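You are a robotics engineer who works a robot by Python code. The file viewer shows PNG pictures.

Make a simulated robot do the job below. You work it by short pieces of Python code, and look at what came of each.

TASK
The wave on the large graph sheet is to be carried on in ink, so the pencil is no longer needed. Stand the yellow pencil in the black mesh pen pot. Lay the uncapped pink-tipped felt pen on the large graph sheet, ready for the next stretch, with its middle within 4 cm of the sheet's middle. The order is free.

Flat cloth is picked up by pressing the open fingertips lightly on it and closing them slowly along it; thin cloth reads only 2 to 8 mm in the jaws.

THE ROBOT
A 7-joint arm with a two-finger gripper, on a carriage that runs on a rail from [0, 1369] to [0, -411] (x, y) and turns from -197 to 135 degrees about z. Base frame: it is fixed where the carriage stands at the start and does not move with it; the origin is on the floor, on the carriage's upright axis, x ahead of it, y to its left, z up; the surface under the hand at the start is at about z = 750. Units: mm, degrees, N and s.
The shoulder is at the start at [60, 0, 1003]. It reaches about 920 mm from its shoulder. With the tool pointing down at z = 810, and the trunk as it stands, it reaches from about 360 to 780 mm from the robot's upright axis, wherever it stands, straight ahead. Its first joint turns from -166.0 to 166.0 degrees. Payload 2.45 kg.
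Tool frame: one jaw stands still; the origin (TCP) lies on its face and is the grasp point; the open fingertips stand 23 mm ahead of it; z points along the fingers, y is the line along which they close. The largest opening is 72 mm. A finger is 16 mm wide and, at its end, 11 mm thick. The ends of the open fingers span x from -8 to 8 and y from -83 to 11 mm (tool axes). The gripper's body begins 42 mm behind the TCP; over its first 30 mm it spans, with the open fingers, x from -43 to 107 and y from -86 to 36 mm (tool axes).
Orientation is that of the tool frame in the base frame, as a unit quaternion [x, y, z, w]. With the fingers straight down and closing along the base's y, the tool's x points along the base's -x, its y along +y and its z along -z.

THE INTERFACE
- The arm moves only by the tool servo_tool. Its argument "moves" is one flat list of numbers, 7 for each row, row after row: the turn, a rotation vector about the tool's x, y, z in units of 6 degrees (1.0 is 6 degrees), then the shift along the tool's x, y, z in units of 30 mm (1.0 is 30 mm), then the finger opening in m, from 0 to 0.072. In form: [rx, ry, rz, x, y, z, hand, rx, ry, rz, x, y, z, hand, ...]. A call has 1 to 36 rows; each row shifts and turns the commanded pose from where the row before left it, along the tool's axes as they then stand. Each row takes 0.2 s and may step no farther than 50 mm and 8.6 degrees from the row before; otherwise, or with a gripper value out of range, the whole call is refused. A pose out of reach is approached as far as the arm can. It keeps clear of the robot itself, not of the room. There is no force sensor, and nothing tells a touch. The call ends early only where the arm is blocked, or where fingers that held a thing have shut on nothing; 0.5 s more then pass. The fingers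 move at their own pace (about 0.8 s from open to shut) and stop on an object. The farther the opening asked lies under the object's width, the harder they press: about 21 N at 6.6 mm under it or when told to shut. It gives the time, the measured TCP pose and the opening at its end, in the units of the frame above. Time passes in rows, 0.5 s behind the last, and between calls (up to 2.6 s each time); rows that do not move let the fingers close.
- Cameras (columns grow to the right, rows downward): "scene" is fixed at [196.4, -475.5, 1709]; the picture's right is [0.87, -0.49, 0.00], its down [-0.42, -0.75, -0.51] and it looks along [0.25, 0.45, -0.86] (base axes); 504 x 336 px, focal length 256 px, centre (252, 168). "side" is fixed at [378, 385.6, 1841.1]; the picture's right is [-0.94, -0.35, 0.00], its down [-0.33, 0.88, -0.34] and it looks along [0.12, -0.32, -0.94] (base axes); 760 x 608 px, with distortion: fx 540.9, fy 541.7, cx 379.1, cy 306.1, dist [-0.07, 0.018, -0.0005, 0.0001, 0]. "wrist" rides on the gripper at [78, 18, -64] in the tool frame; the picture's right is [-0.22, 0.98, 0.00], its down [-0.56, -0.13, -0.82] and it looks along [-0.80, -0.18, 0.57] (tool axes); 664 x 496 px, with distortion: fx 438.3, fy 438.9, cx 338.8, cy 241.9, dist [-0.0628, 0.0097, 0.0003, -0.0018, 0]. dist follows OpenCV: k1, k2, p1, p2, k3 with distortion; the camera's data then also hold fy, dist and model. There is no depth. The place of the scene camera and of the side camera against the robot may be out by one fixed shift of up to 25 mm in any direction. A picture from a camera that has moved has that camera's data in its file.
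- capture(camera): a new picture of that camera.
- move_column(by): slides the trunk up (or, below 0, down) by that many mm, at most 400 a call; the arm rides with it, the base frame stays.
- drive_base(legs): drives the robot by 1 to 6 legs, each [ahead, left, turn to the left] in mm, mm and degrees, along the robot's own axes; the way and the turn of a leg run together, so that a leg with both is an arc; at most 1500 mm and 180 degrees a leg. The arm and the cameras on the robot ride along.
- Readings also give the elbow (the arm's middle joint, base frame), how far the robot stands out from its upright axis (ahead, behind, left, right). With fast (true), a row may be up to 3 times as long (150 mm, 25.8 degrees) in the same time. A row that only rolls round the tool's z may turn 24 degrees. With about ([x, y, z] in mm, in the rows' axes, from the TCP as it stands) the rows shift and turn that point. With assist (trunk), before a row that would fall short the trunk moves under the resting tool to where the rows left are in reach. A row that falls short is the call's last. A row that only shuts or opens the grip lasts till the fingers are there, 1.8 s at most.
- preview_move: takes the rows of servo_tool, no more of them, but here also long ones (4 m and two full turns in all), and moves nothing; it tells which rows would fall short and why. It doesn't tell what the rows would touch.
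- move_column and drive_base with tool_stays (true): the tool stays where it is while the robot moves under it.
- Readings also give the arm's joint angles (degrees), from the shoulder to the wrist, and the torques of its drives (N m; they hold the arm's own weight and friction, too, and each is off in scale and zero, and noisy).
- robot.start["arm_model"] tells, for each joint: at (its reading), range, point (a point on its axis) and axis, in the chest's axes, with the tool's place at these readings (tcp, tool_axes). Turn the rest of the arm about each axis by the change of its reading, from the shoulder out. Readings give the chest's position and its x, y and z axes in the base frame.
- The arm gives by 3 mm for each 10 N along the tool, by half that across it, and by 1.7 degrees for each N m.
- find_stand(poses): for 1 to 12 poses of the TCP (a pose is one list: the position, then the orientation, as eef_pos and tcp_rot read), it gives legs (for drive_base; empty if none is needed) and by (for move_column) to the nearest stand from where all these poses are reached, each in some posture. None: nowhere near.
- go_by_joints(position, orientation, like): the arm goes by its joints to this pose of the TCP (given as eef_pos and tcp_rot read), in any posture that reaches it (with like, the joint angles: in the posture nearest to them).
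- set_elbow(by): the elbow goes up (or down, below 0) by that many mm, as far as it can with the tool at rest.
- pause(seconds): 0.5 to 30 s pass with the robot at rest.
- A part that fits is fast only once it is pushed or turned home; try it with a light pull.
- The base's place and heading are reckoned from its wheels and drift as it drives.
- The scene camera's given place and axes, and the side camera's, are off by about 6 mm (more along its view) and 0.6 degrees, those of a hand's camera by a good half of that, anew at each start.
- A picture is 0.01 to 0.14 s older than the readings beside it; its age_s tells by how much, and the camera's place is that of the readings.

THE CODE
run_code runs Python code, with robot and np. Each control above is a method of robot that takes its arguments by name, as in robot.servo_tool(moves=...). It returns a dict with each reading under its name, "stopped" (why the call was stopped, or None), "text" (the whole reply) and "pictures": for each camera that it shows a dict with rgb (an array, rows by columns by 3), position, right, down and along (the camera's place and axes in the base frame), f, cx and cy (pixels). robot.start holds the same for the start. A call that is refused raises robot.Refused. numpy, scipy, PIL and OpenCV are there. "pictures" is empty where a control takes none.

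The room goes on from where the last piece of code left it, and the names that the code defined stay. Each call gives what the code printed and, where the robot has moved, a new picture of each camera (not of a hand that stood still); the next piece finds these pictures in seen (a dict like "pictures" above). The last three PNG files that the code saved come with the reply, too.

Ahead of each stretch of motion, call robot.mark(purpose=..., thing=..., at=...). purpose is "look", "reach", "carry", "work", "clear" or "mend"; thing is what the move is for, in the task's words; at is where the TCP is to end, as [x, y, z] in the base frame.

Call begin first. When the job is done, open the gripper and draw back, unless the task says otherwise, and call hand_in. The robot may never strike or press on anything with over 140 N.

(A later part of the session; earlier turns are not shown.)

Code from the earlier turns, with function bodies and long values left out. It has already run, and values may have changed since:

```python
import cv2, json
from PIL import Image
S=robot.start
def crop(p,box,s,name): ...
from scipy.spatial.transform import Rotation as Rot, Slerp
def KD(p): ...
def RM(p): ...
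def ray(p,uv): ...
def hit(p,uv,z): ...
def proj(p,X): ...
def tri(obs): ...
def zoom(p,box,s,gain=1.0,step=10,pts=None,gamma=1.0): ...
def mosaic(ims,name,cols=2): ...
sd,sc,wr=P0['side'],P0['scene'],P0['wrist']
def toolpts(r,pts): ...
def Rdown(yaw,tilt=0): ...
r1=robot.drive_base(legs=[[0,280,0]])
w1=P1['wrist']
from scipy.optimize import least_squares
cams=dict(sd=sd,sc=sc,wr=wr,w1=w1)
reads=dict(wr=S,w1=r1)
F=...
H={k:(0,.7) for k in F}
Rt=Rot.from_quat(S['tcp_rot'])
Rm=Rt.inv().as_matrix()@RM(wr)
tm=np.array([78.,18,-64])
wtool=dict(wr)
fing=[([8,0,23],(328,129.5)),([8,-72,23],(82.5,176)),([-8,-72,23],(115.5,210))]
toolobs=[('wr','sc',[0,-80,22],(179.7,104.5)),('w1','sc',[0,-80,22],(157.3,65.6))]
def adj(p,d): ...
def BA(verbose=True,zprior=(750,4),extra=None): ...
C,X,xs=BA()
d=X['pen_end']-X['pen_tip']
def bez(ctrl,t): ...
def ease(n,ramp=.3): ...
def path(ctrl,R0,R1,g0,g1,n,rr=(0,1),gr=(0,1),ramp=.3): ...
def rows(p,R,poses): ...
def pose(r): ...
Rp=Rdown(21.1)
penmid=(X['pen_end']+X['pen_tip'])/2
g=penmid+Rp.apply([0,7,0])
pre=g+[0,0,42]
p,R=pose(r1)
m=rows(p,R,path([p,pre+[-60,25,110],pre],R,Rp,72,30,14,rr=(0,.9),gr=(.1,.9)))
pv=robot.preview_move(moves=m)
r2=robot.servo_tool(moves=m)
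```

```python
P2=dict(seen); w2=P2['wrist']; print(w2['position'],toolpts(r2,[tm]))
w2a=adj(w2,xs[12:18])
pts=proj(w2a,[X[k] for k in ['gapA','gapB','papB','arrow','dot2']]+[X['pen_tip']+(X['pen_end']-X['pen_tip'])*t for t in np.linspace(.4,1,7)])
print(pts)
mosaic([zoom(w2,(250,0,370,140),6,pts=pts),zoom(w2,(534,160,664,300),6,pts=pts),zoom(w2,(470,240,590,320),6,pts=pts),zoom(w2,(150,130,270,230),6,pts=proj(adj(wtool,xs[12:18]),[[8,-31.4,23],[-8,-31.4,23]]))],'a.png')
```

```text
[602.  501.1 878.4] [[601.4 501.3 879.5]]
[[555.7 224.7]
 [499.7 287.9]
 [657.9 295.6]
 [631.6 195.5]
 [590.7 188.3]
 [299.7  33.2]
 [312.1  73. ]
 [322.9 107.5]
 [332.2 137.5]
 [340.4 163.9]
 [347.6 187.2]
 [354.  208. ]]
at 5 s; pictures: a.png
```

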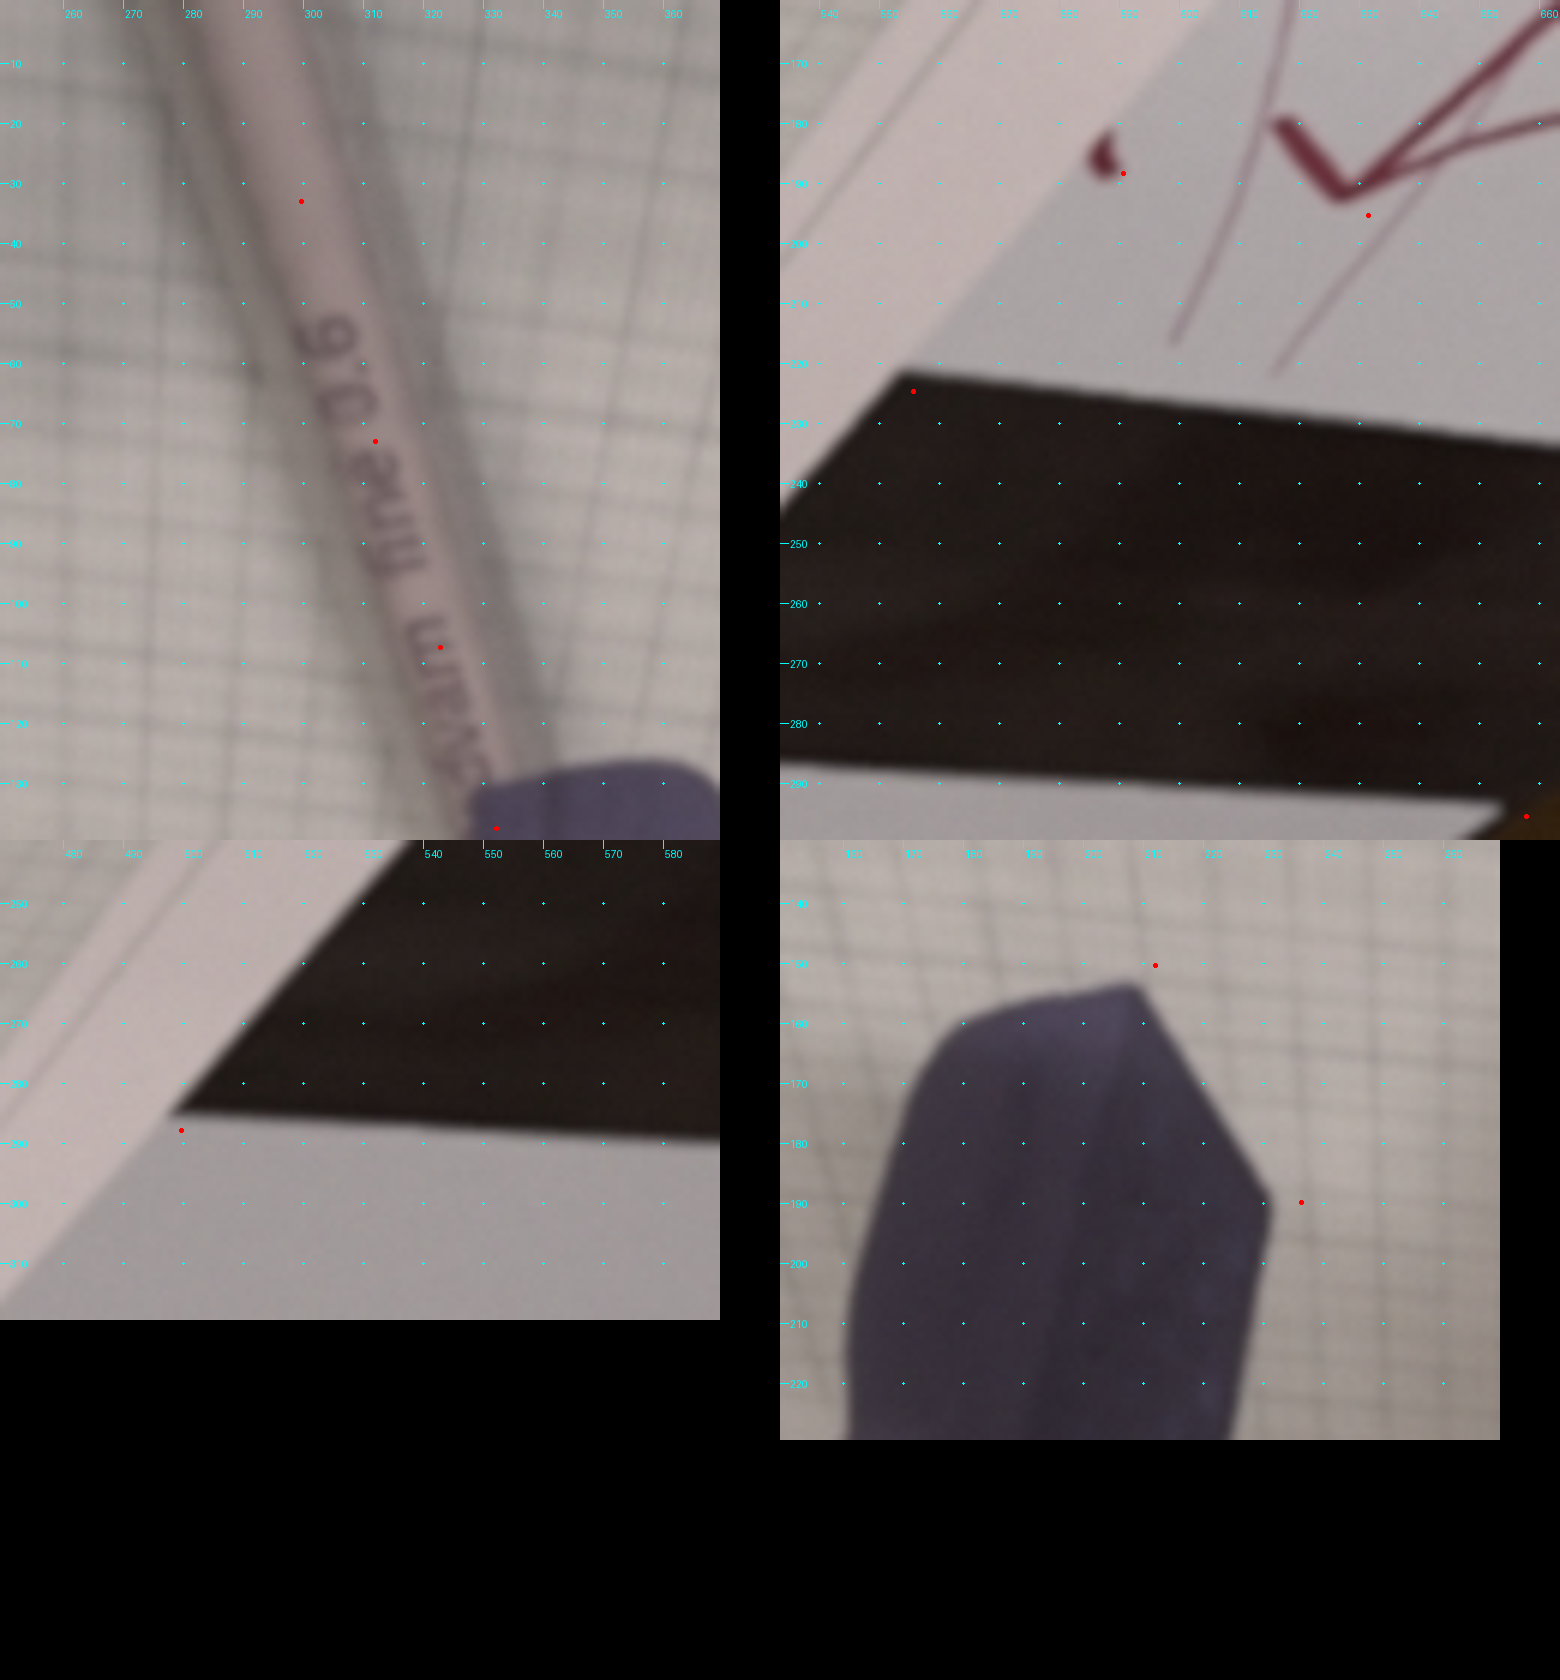

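```python
cams['w2']=w2; reads['w2']=r2
F['gapA']['w2']=(553.7,220.8);F['gapB']['w2']=(497,285.2);F['papB']['w2']=(655.5,293);F['arrow']['w2']=(627.2,192);F['dot2']['w2']=(587.5,185.8)
fing+= [([8,-31.4,23],(209,152.6)),([-8,-31.4,23],(232,189.5))]
def extra(C,X,x):
    r=[]
    for uv in [(289,5),(313.5,80),(327,122)]:
        o,d=ray(C['w2'],uv);a=X['pen_end']-X['pen_tip'];n=np.cross(a,d);n/=np.linalg.norm(n)
        r.append([(X['pen_tip']-o)@n/.5])
    return r
C,X,xs=BA(extra=extra)
def ortho(p,z,x0,x1,y0,y1,s):
    xx,yy=np.meshgrid(np.arange(x0,x1,1/s),np.arange(y1,y0,-1/s))
    uv=proj(p,np.c_[xx.ravel(),yy.ravel(),np.full(xx.size,z)]).reshape(xx.shape+(2,)).astype(np.float32)
    return cv2.remap(np.asarray(p['rgb']).astype(np.uint8),uv[...,0],uv[...,1],cv2.INTER_CUBIC)
o=ortho(C['w2'],xs[18],660,840,380,640,5);Image.fromarray(o).save('a.png')
o=ortho(C['w2'],xs[18],690,750,420,480,8).astype(float).mean(2);o-=cv2.GaussianBlur(o,(0,0),24)
for ax in (0,1):
    s=o.mean(ax);t=np.arange(len(s))/8;per=np.arange(3,8,.005)
    a=[abs((s*np.hanning(len(s))*np.exp(2j*np.pi*t/q)).sum()) for q in per];print('grid',per[np.argmax(a)])
print(C['w2']['position'])
```

```text
cost 16.661853198632144 table 748.0133357615439 1.516959194613907
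[[-14.     3.96  -3.83   0.32  -0.22   0.26]
 [ 17.75 -14.86   5.26   0.74  -0.4    0.14]
 [  1.27  -1.07  -1.23   0.33  -0.02   0.31]]
[[ 0.02 -0.48  0.16  0.08 -0.02  0.03]
 [-0.06  0.21 -0.22 -0.03 -0.   -0.01]
 [ 0.18  0.65 -0.2  -0.02  0.01  0.01]]
pen_tip [618.5 480.9 752.1] [1.7 1.1 1.7] {'sd': [-0.1, 0.0], 'sc': [0.1, 0.0], 'wr': [0.0, -0.1], 'w1': [-0.2, -0.0]}
pen_end [747.  530.6 752.4] [2.  1.2 1.7] {'sd': [0.3, 0.1], 'sc': [-0.2, 0.2], 'wr': [-0.3, 0.1], 'w1': [0.8, 0.4]}
pcl_tip [ 524.  -394.6  751.6] [3.4 5.  1.8] {'sd': [0.1, -0.0], 'sc': [0.0, -0.1]}
pcl_end [ 354.8 -383.2  751.8] [3.1 5.1 1.8] {'sd': [-0.1, 0.1], 'sc': [0.0, 0.1]}
pot_top [457.4  28.9 842.9] [2.1 2.7 3.2] {'sd': [-0.0, -0.3], 'sc': [-0.0, 0.3]}
pot_bot [457.4  28.8 752.2] [2.1 2.7 2.5] {'sd': [-0.1, 0.6], 'sc': [0.2, 0.3]}
c_near_r [318.2 118.9 747.8] [1.9 2.6 1.7] {'sd': [0.2, -0.2], 'sc': [-0.0, -0.7]}
c_far_r [1055.3  114.1  748.1] [4.  2.5 1.7] {'sd': [-0.1, -0.1], 'sc': [-0.2, -0.2], 'wr': [-0.2, -0.4], 'w1': [-0.0, -0.2]}
c_far_l [1057.1  629.6  748.1] [3.2 2.2 1.7] {'sd': [-0.1, -0.1], 'sc': [-0.1, 0.0], 'wr': [0.1, -0.3]}
c_near_l [317.1 636.6 748. ] [3.2 4.7 1.7] {'sc': [0.0, -0.0]}
wave0 [609.2 481.6 748. ] [1.6 1.2 1.6] {'sd': [-0.0, -0.1], 'wr': [0.1, -0.2], 'w1': [-0.1, 0.2]}
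wave1 [584.1 561.6 748.1] [1.5 1.2 1.6] {'sd': [-0.2, -0.1], 'wr': [0.2, 0.0], 'w1': [-0.2, -0.5]}
dot [781.9 285.5 747.9] [2.4 1.7 1.6] {'sd': [-0.1, 0.1], 'sc': [-0.1, 0.2], 'w1': [-0.2, 0.3]}
gapA [750.1 631.9 748. ] [1.9 1.5 1.6] {'sd': [0.1, 0.2], 'sc': [-0.2, 0.1], 'wr': [0.0, -0.4], 'w2': [-0.2, 0.2]}
gapB [814.  631.7 747.8] [2.2 1.6 1.6] {'sd': [0.1, 0.1], 'sc': [0.1, -0.4], 'wr': [-0.5, 0.4], 'w2': [0.2, -0.0]}
papB [810.7 741.9 747.8] [2.1 1.8 1.6] {'sd': [0.1, 0.1], 'sc': [-0.0, -0.0], 'wr': [0.1, 0.4], 'w1': [-0.1, 0.2], 'w2': [-0.0, -0.0]}
papA [752.5 741.4 748.1] [2.8 1.8 1.7] {'sc': [0.2, 0.1], 'w1': [0.1, -0.2]}
arrow [725.3 655.4 747.8] [1.7 1.5 1.6] {'sd': [0.0, -0.3], 'wr': [0.0, -0.1], 'w2': [0.2, 0.2]}
dot2 [723.8 633.4 748.2] [1.7 1.5 1.6] {'sd': [-0.2, 0.0], 'wr': [0.0, 0.1], 'w2': [-0.1, -0.2]}
f1 [ 606.4 -338.3  748. ] [3.5 4.6 1.7] {'sd': [-0.1, -0.1], 'sc': [-0.2, 0.1]}
f2 [ 305.9 -338.8  747.9] [2.9 4.9 1.7] {'sd': [0.2, -0.1], 'sc': [0.1, -0.3]}
f3 [ 305.3 -125.   748.1] [2.4 3.7 1.7] {'sd': [0.0, 0.2], 'sc': [0.2, 0.1]}
f4 [ 606.2 -124.3  748.1] [2.9 3.4 1.7] {'sd': [-0.1, 0.1], 'sc': [0.0, 0.4]}
usb [774.2  93.7 759.4] [3.1 2.4 2.6] {'sd': [0.1, -0.1], 'wr': [0.2, -0.1]}
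grid 4.989999999999958
grid 4.964999999999958
[600.4 502.3 878.9]
at 5 s; pictures: a.png
```

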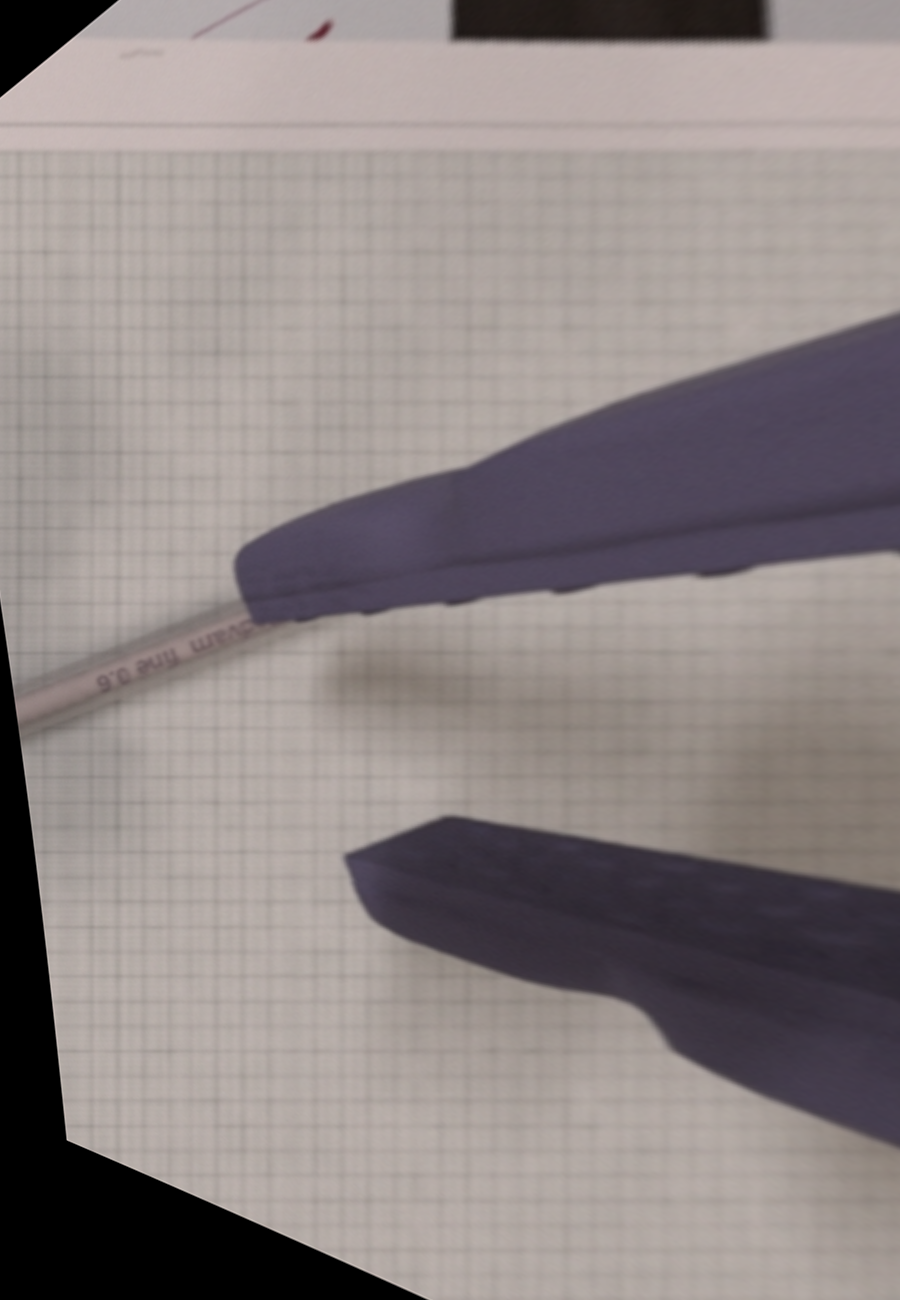

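```python
penmid=(X['pen_end']+X['pen_tip'])/2
g=penmid+Rp.apply([0,6.5,0]); g[2]=773.0
robot.mark(purpose="reach",thing="uncapped pink-tipped felt pen",at=[float(v) for v in g])
p=(pose(r2)[0]+pre)/2
ps=path([p,g],Rp,Rp,30,30,5)+[(g,Rp,0)]
r3=robot.servo_tool(moves=rows(p,Rp,ps)); print(r3['text'],g)
```

```text
6 rows; max step [11.3  0. ]
t: 7.1
eef_pos: [680.7, 512.0, 774.0]
tcp_rot: [-0.182, 0.983, 0.0, -0.002]
finger_gap: 8.1
joint angles: [-12.2, 67.9, 18.6, 62.3, -38.4, 62.2, -4.9]
joint torques: [-0.44, -41.65, 1.11, -5.58, -0.12, 0.1, -0.01]
elbow: [438.6, 370.9, 1122.1]
joints allow a turn about the tool's z of: [240.0, -180.0]
trunk travel left (down, up): [-486.0, 104.0]
robot x, y, heading: [0.2, 277.8, -0.2]
stands out: [738.0, 228.0, 1301.0, 899.0]
chest position: [0.0, 278.8, 1004.9]
chest axes: [[1.0, -0.0008, 0.0002], [0.0008, 1.0, 0.0001], [-0.0002, -0.0001, 1.0]] [680.4 511.8 773. ]
at 7 s; pictures: scene, wrist, side
```

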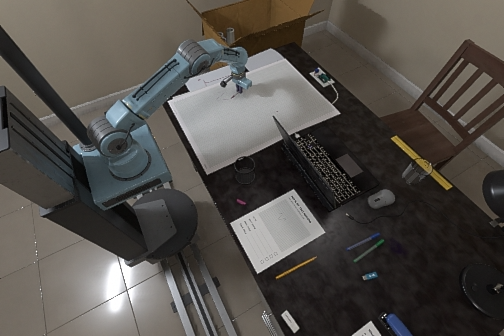

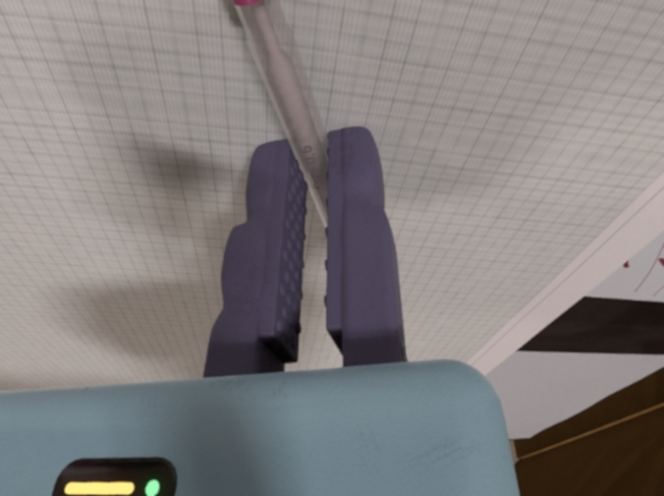

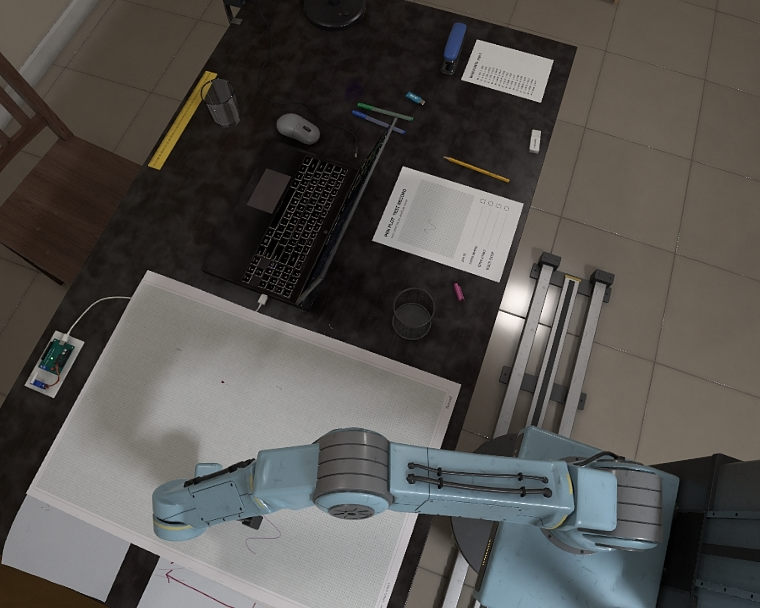

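```python
P3=dict(seen)
mid=(X['c_near_r']+X['c_far_r']+X['c_far_l']+X['c_near_l'])/4
pl=mid+Rp.apply([0,4.2,0]); pl[2]=773.0
robot.mark(purpose="carry",thing="uncapped pink-tipped felt pen",at=[float(v) for v in pl])
p=g+[0,0,.3]
ps=path([p,p+[0,0,50],pl+[0,0,50],pl],Rp,Rp,0,0,10,ramp=.4)
r4=robot.servo_tool(moves=rows(p,Rp,ps)); print(r4['text'],pl)
```

```text
10 rows; max step [25.4  0. ]
t: 9.6
eef_pos: [685.8, 380.3, 773.4]
tcp_rot: [-0.182, 0.983, 0.0, -0.002]
finger_gap: 8.1
joint angles: [0.2, 63.8, 18.1, 72.4, -37.0, 55.2, -12.1]
joint torques: [-0.34, -39.76, 1.46, -5.71, -0.1, 0.17, -0.05]
elbow: [441.0, 288.7, 1152.9]
joints allow a turn about the tool's z of: [260.0, -170.0]
trunk travel left (down, up): [-486.0, 104.0]
robot x, y, heading: [0.2, 277.8, -0.2]
stands out: [745.0, 228.0, 1301.0, 899.0]
chest position: [0.1, 278.9, 1004.9]
chest axes: [[1.0, -0.0008, 0.0001], [0.0008, 1.0, 0.0], [-0.0001, 0.0, 1.0]] [685.4 378.7 773. ]
at 10 s; pictures: scene, wrist, side
```

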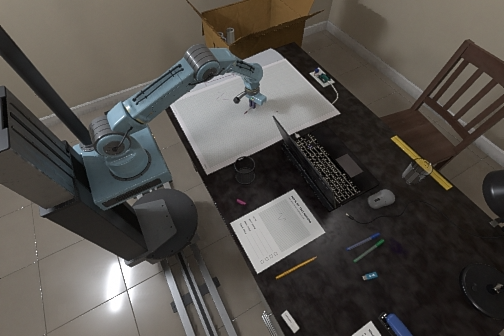

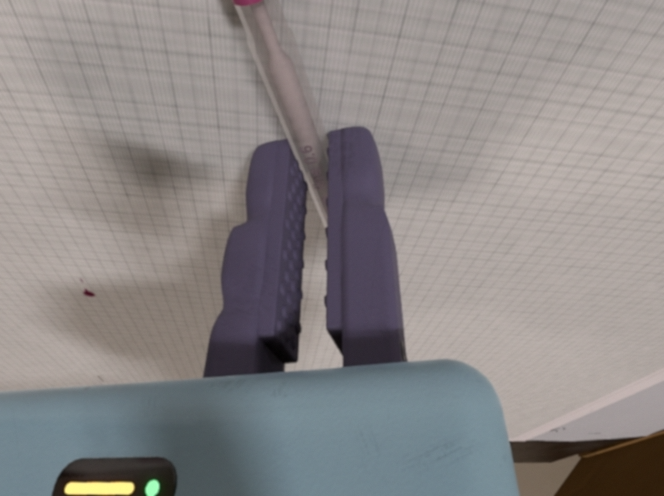

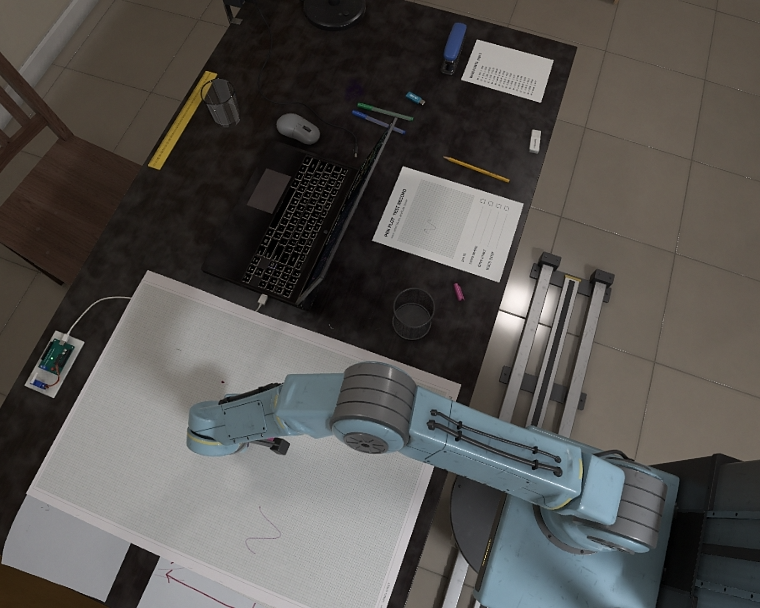

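```python
P4=dict(seen)
print('laptop',tri([(C['sd'],(322,277)),(C['sc'],(272.5,115.5))]),tri([(C['sd'],(395,117)),(C['sc'],(332,192))]))
d=X['pcl_tip']-X['pcl_end'];yawc=np.degrees(np.arctan2(d[1],d[0]));print(yawc,np.linalg.norm(d))
Rc=Rdown(yawc,-25)
via=np.array([470,160,930.])
robot.mark(purpose="clear",thing="uncapped pink-tipped felt pen",at=[float(v) for v in via])
p=(pl+pose(r4)[0])/2
p1=p+Rp.apply([0,2.5,-1])
ps=[(p,Rp,20),(p1,Rp,28)]+path([p1,p1+[0,0,110],via+[50,130,0],via],Rp,Rc,28,28,14,rr=(.12,1))
m=rows(p,Rp,ps)
pv=robot.preview_move(moves=m); print(pv['text'])
if 'every row is in reach' in pv['text']:
    r5=robot.servo_tool(moves=m); print(r5['text'])
```

```text
laptop (array([614.1,  84.4, 989.8]), [1.3, 1.3]) (array([ 609.1, -279.9,  986.8]), [0.1, 0.1])
-3.837752298430422 169.56072782809258
16 rows; max step [36.5  3.8]
every row is in reach
t: 13.5
eef_pos: [470.2, 159.1, 929.7]
tcp_rot: [0.034, 0.975, 0.007, -0.218]
finger_gap: 28.1
joint angles: [23.5, 35.4, 13.0, 104.7, -33.8, 78.4, -22.4]
joint torques: [0.53, -32.66, 0.66, -4.97, 0.03, 0.48, 0.09]
elbow: [307.1, 180.5, 1310.0]
joints allow a turn about the tool's z of: [330.0, -170.0]
trunk travel left (down, up): [-486.0, 104.0]
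robot x, y, heading: [0.2, 277.8, -0.2]
stands out: [611.0, 228.0, 1301.0, 899.0]
chest position: [0.5, 278.9, 1004.7]
chest axes: [[1.0, -0.0007, -0.0004], [0.0007, 1.0, 0.0], [0.0004, 0.0, 1.0]]
at 13 s; pictures: scene, wrist, side
```

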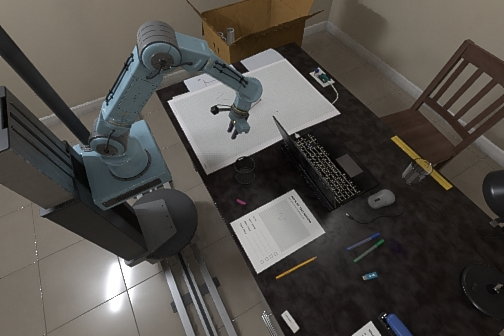

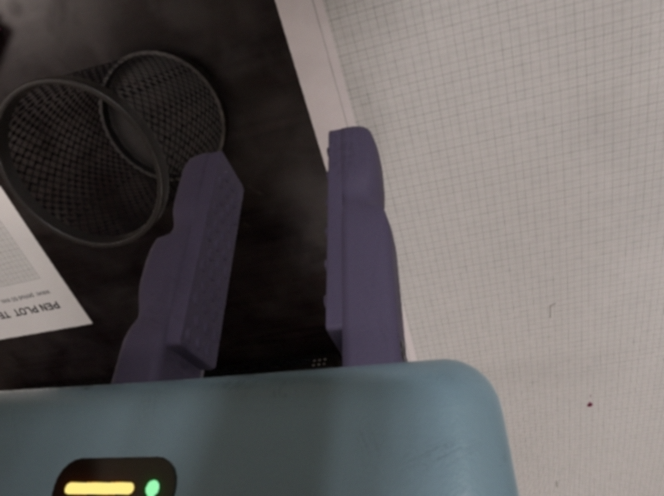

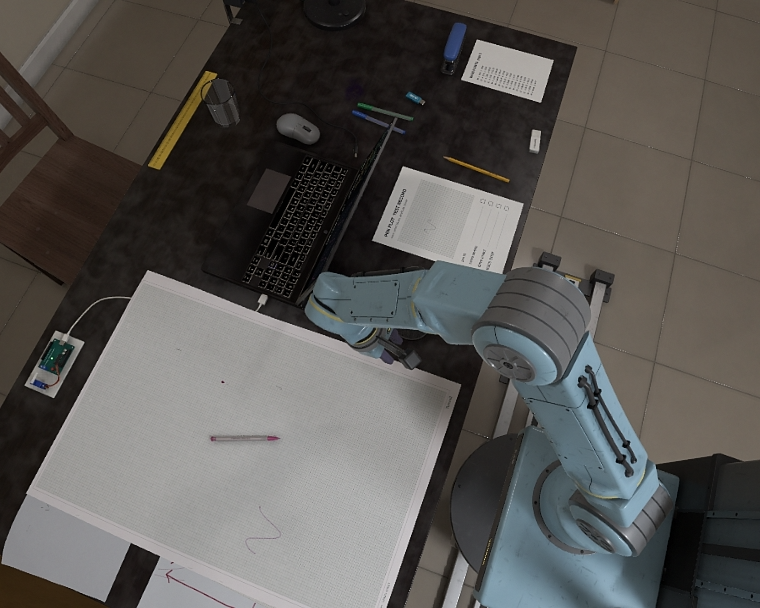

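```python
P5=dict(seen); w5=P5['wrist']; w5a=adj(w5,xs[12:18])
th=np.linspace(0,2*np.pi,24,endpoint=False)
circ=lambda c,r: np.array(c)+np.c_[r*np.cos(th),r*np.sin(th),0*th]
pts=proj(w5a,np.r_[circ(X['pot_top'],40),circ(X['pot_bot'],39),[X['f4'],X['dot']]])
mosaic([zoom(w5,(0,30,250,345),4,gamma=.6,pts=pts,step=20)],'a.png',1)
mosaic([zoom(w5,(560,380,620,430),8,pts=pts),zoom(P5['side'],(195,410,295,465),8)],'b.png')
```

```text
at 13 s; pictures: a.png, b.png
```

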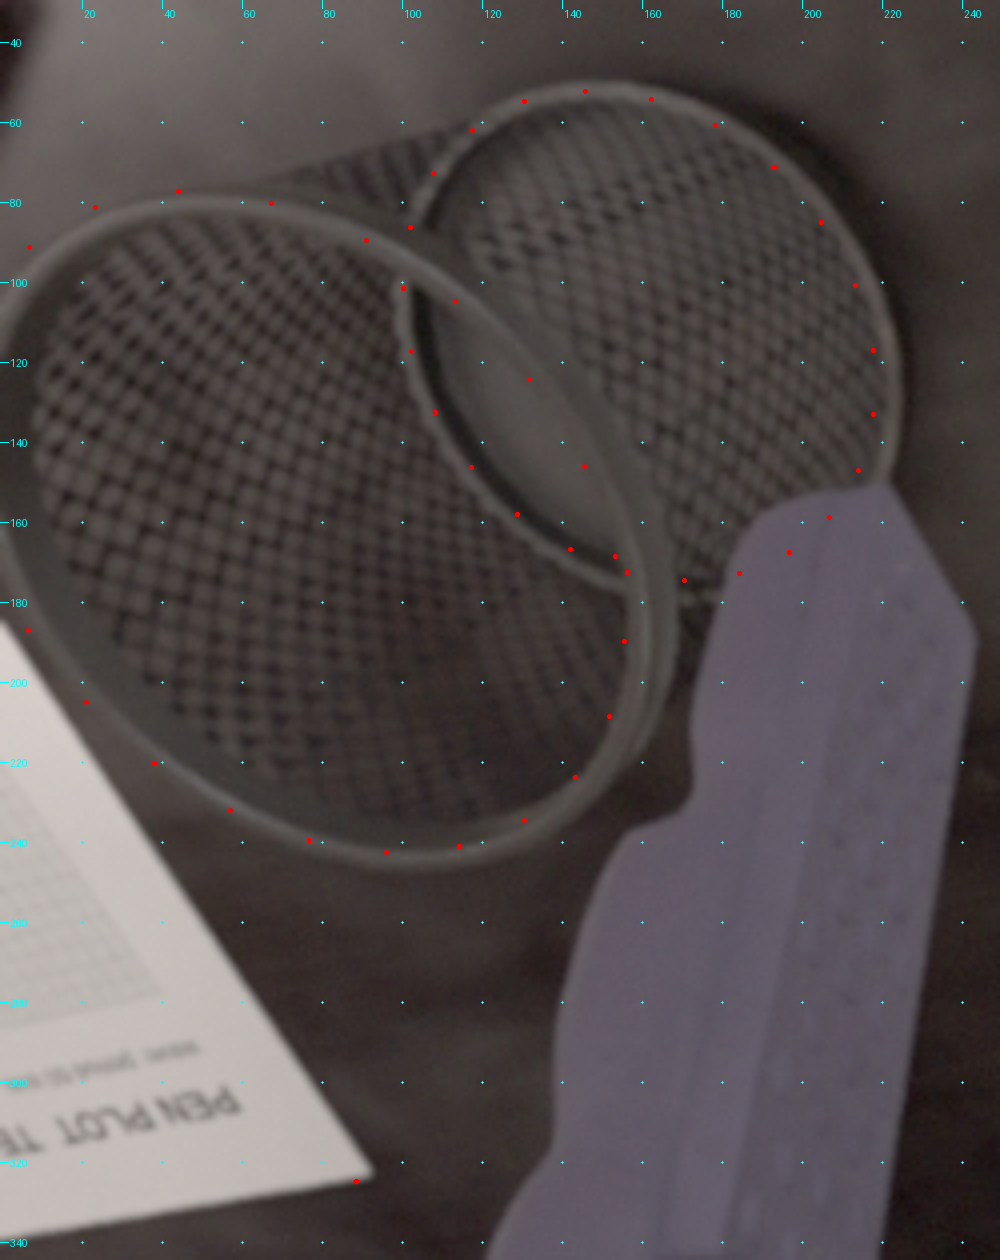

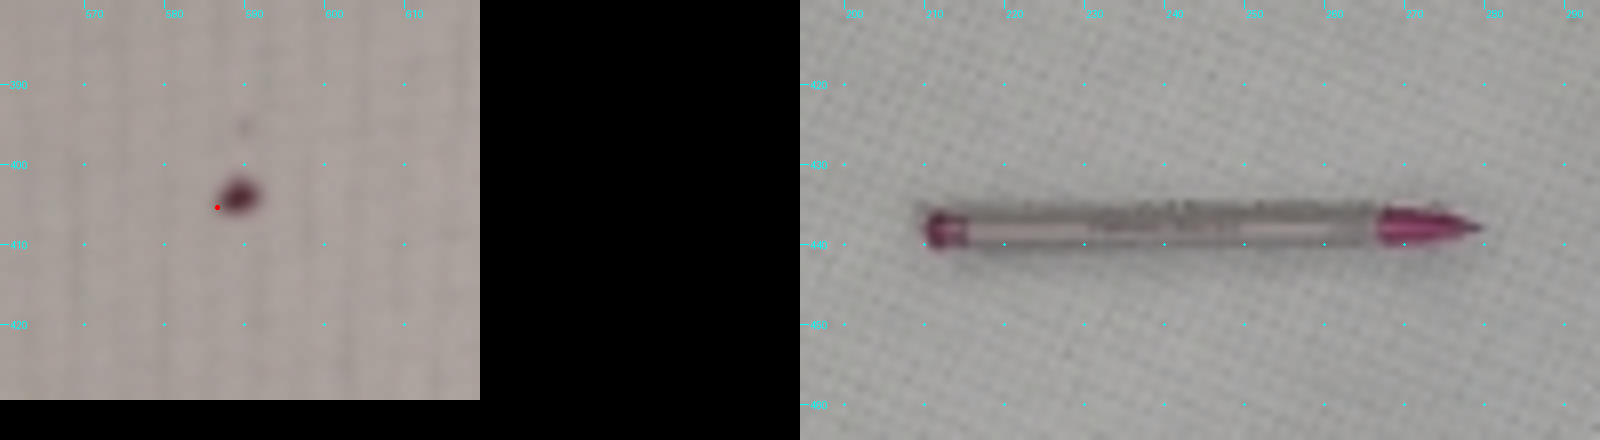

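```python
pm=(hit(C['sd'],(210,438.2),752.5)+hit(C['sd'],(280,437.9),752.5))/2
print('pen middle',pm,'sheet middle',mid,np.linalg.norm((pm-mid)[:2]))
robot.mark(purpose="reach",thing="yellow pencil",at=[492,-387,775])
r6=robot.drive_base(legs=[[0,-540,0]]); print(r6['text'])
```

```text
pen middle [688.  373.6 752.5] sheet middle [686.9 374.8 748. ] 1.6313945553120415
t: 16.9
eef_pos: [470.5, -383.7, 928.8]
tcp_rot: [0.033, 0.976, 0.008, -0.216]
finger_gap: 28.1
joint angles: [23.6, 35.3, 13.0, 104.8, -33.7, 78.2, -22.4]
joint torques: [-0.09, -31.07, 0.42, -5.44, -0.08, 0.51, 0.03]
elbow: [305.2, -359.5, 1312.0]
trunk travel left (down, up): [-486.0, 104.0]
robot x, y, heading: [0.0, -263.6, -0.2]
stands out: [610.0, 228.0, 1844.0, 356.0]
chest position: [-0.9, -264.5, 1003.8]
chest axes: [[1.0, -0.0003, 0.0], [0.0003, 1.0, 0.0], [0.0, 0.0, 1.0]]
at 17 s; pictures: scene, wrist, side
```

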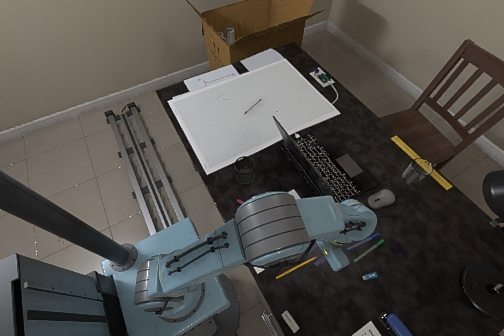

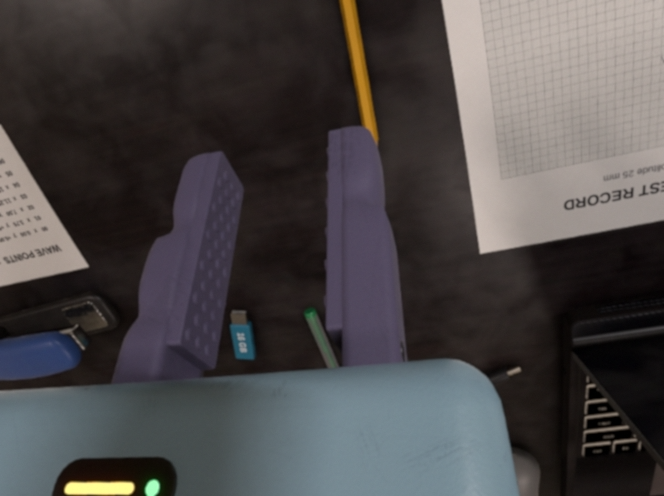

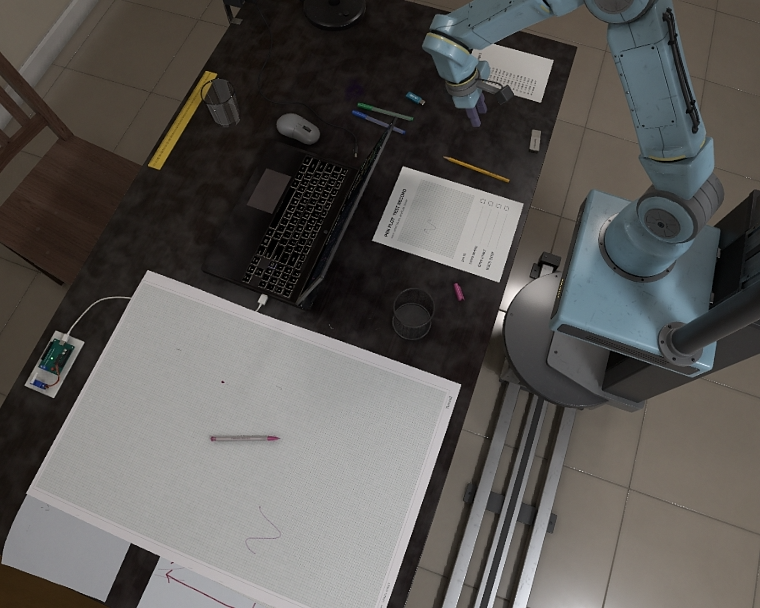

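```python
P6=dict(seen); w6=P6['wrist']; w6a=adj(w6,xs[12:18])
print(w6['position'],toolpts(r6,[tm]))
pts=proj(w6a,[X['f1']]+[X['pcl_end']+(X['pcl_tip']-X['pcl_end'])*t for t in np.linspace(.4,1,7)])
mosaic([zoom(w6,(310,0,430,160),5,pts=pts),zoom(w6,(440,200,560,300),6,pts=pts),zoom(w6,(220,290,340,380),6),zoom(w6,(30,220,150,310),6)],'a.png')
mosaic([zoom(sd,(345,85,435,165),8,gamma=.6),zoom(P6['side'],(345,85,435,165),8,gamma=.6),zoom(sc,(260,105,380,225),6,gamma=.6),zoom(P6['scene'],(260,105,380,225),6,gamma=.6)],'b.png')
T=toolpts(r6,[[8,0,23],[-8,0,23],[8,11,23],[-8,11,23],[8,-28,23],[-8,-28,23]])
mosaic([zoom(P6['side'],(440,70,520,140),9,gamma=.6,pts=proj(C['sd'],T)),zoom(sd,(430,30,560,110),6),zoom(sc,(335,225,415,336),7)],'c.png')
```

```text
[ 426.8 -363.  1019.5] [[ 428.1 -362.9 1019.8]]
at 17 s; pictures: a.png, b.png, c.png
```

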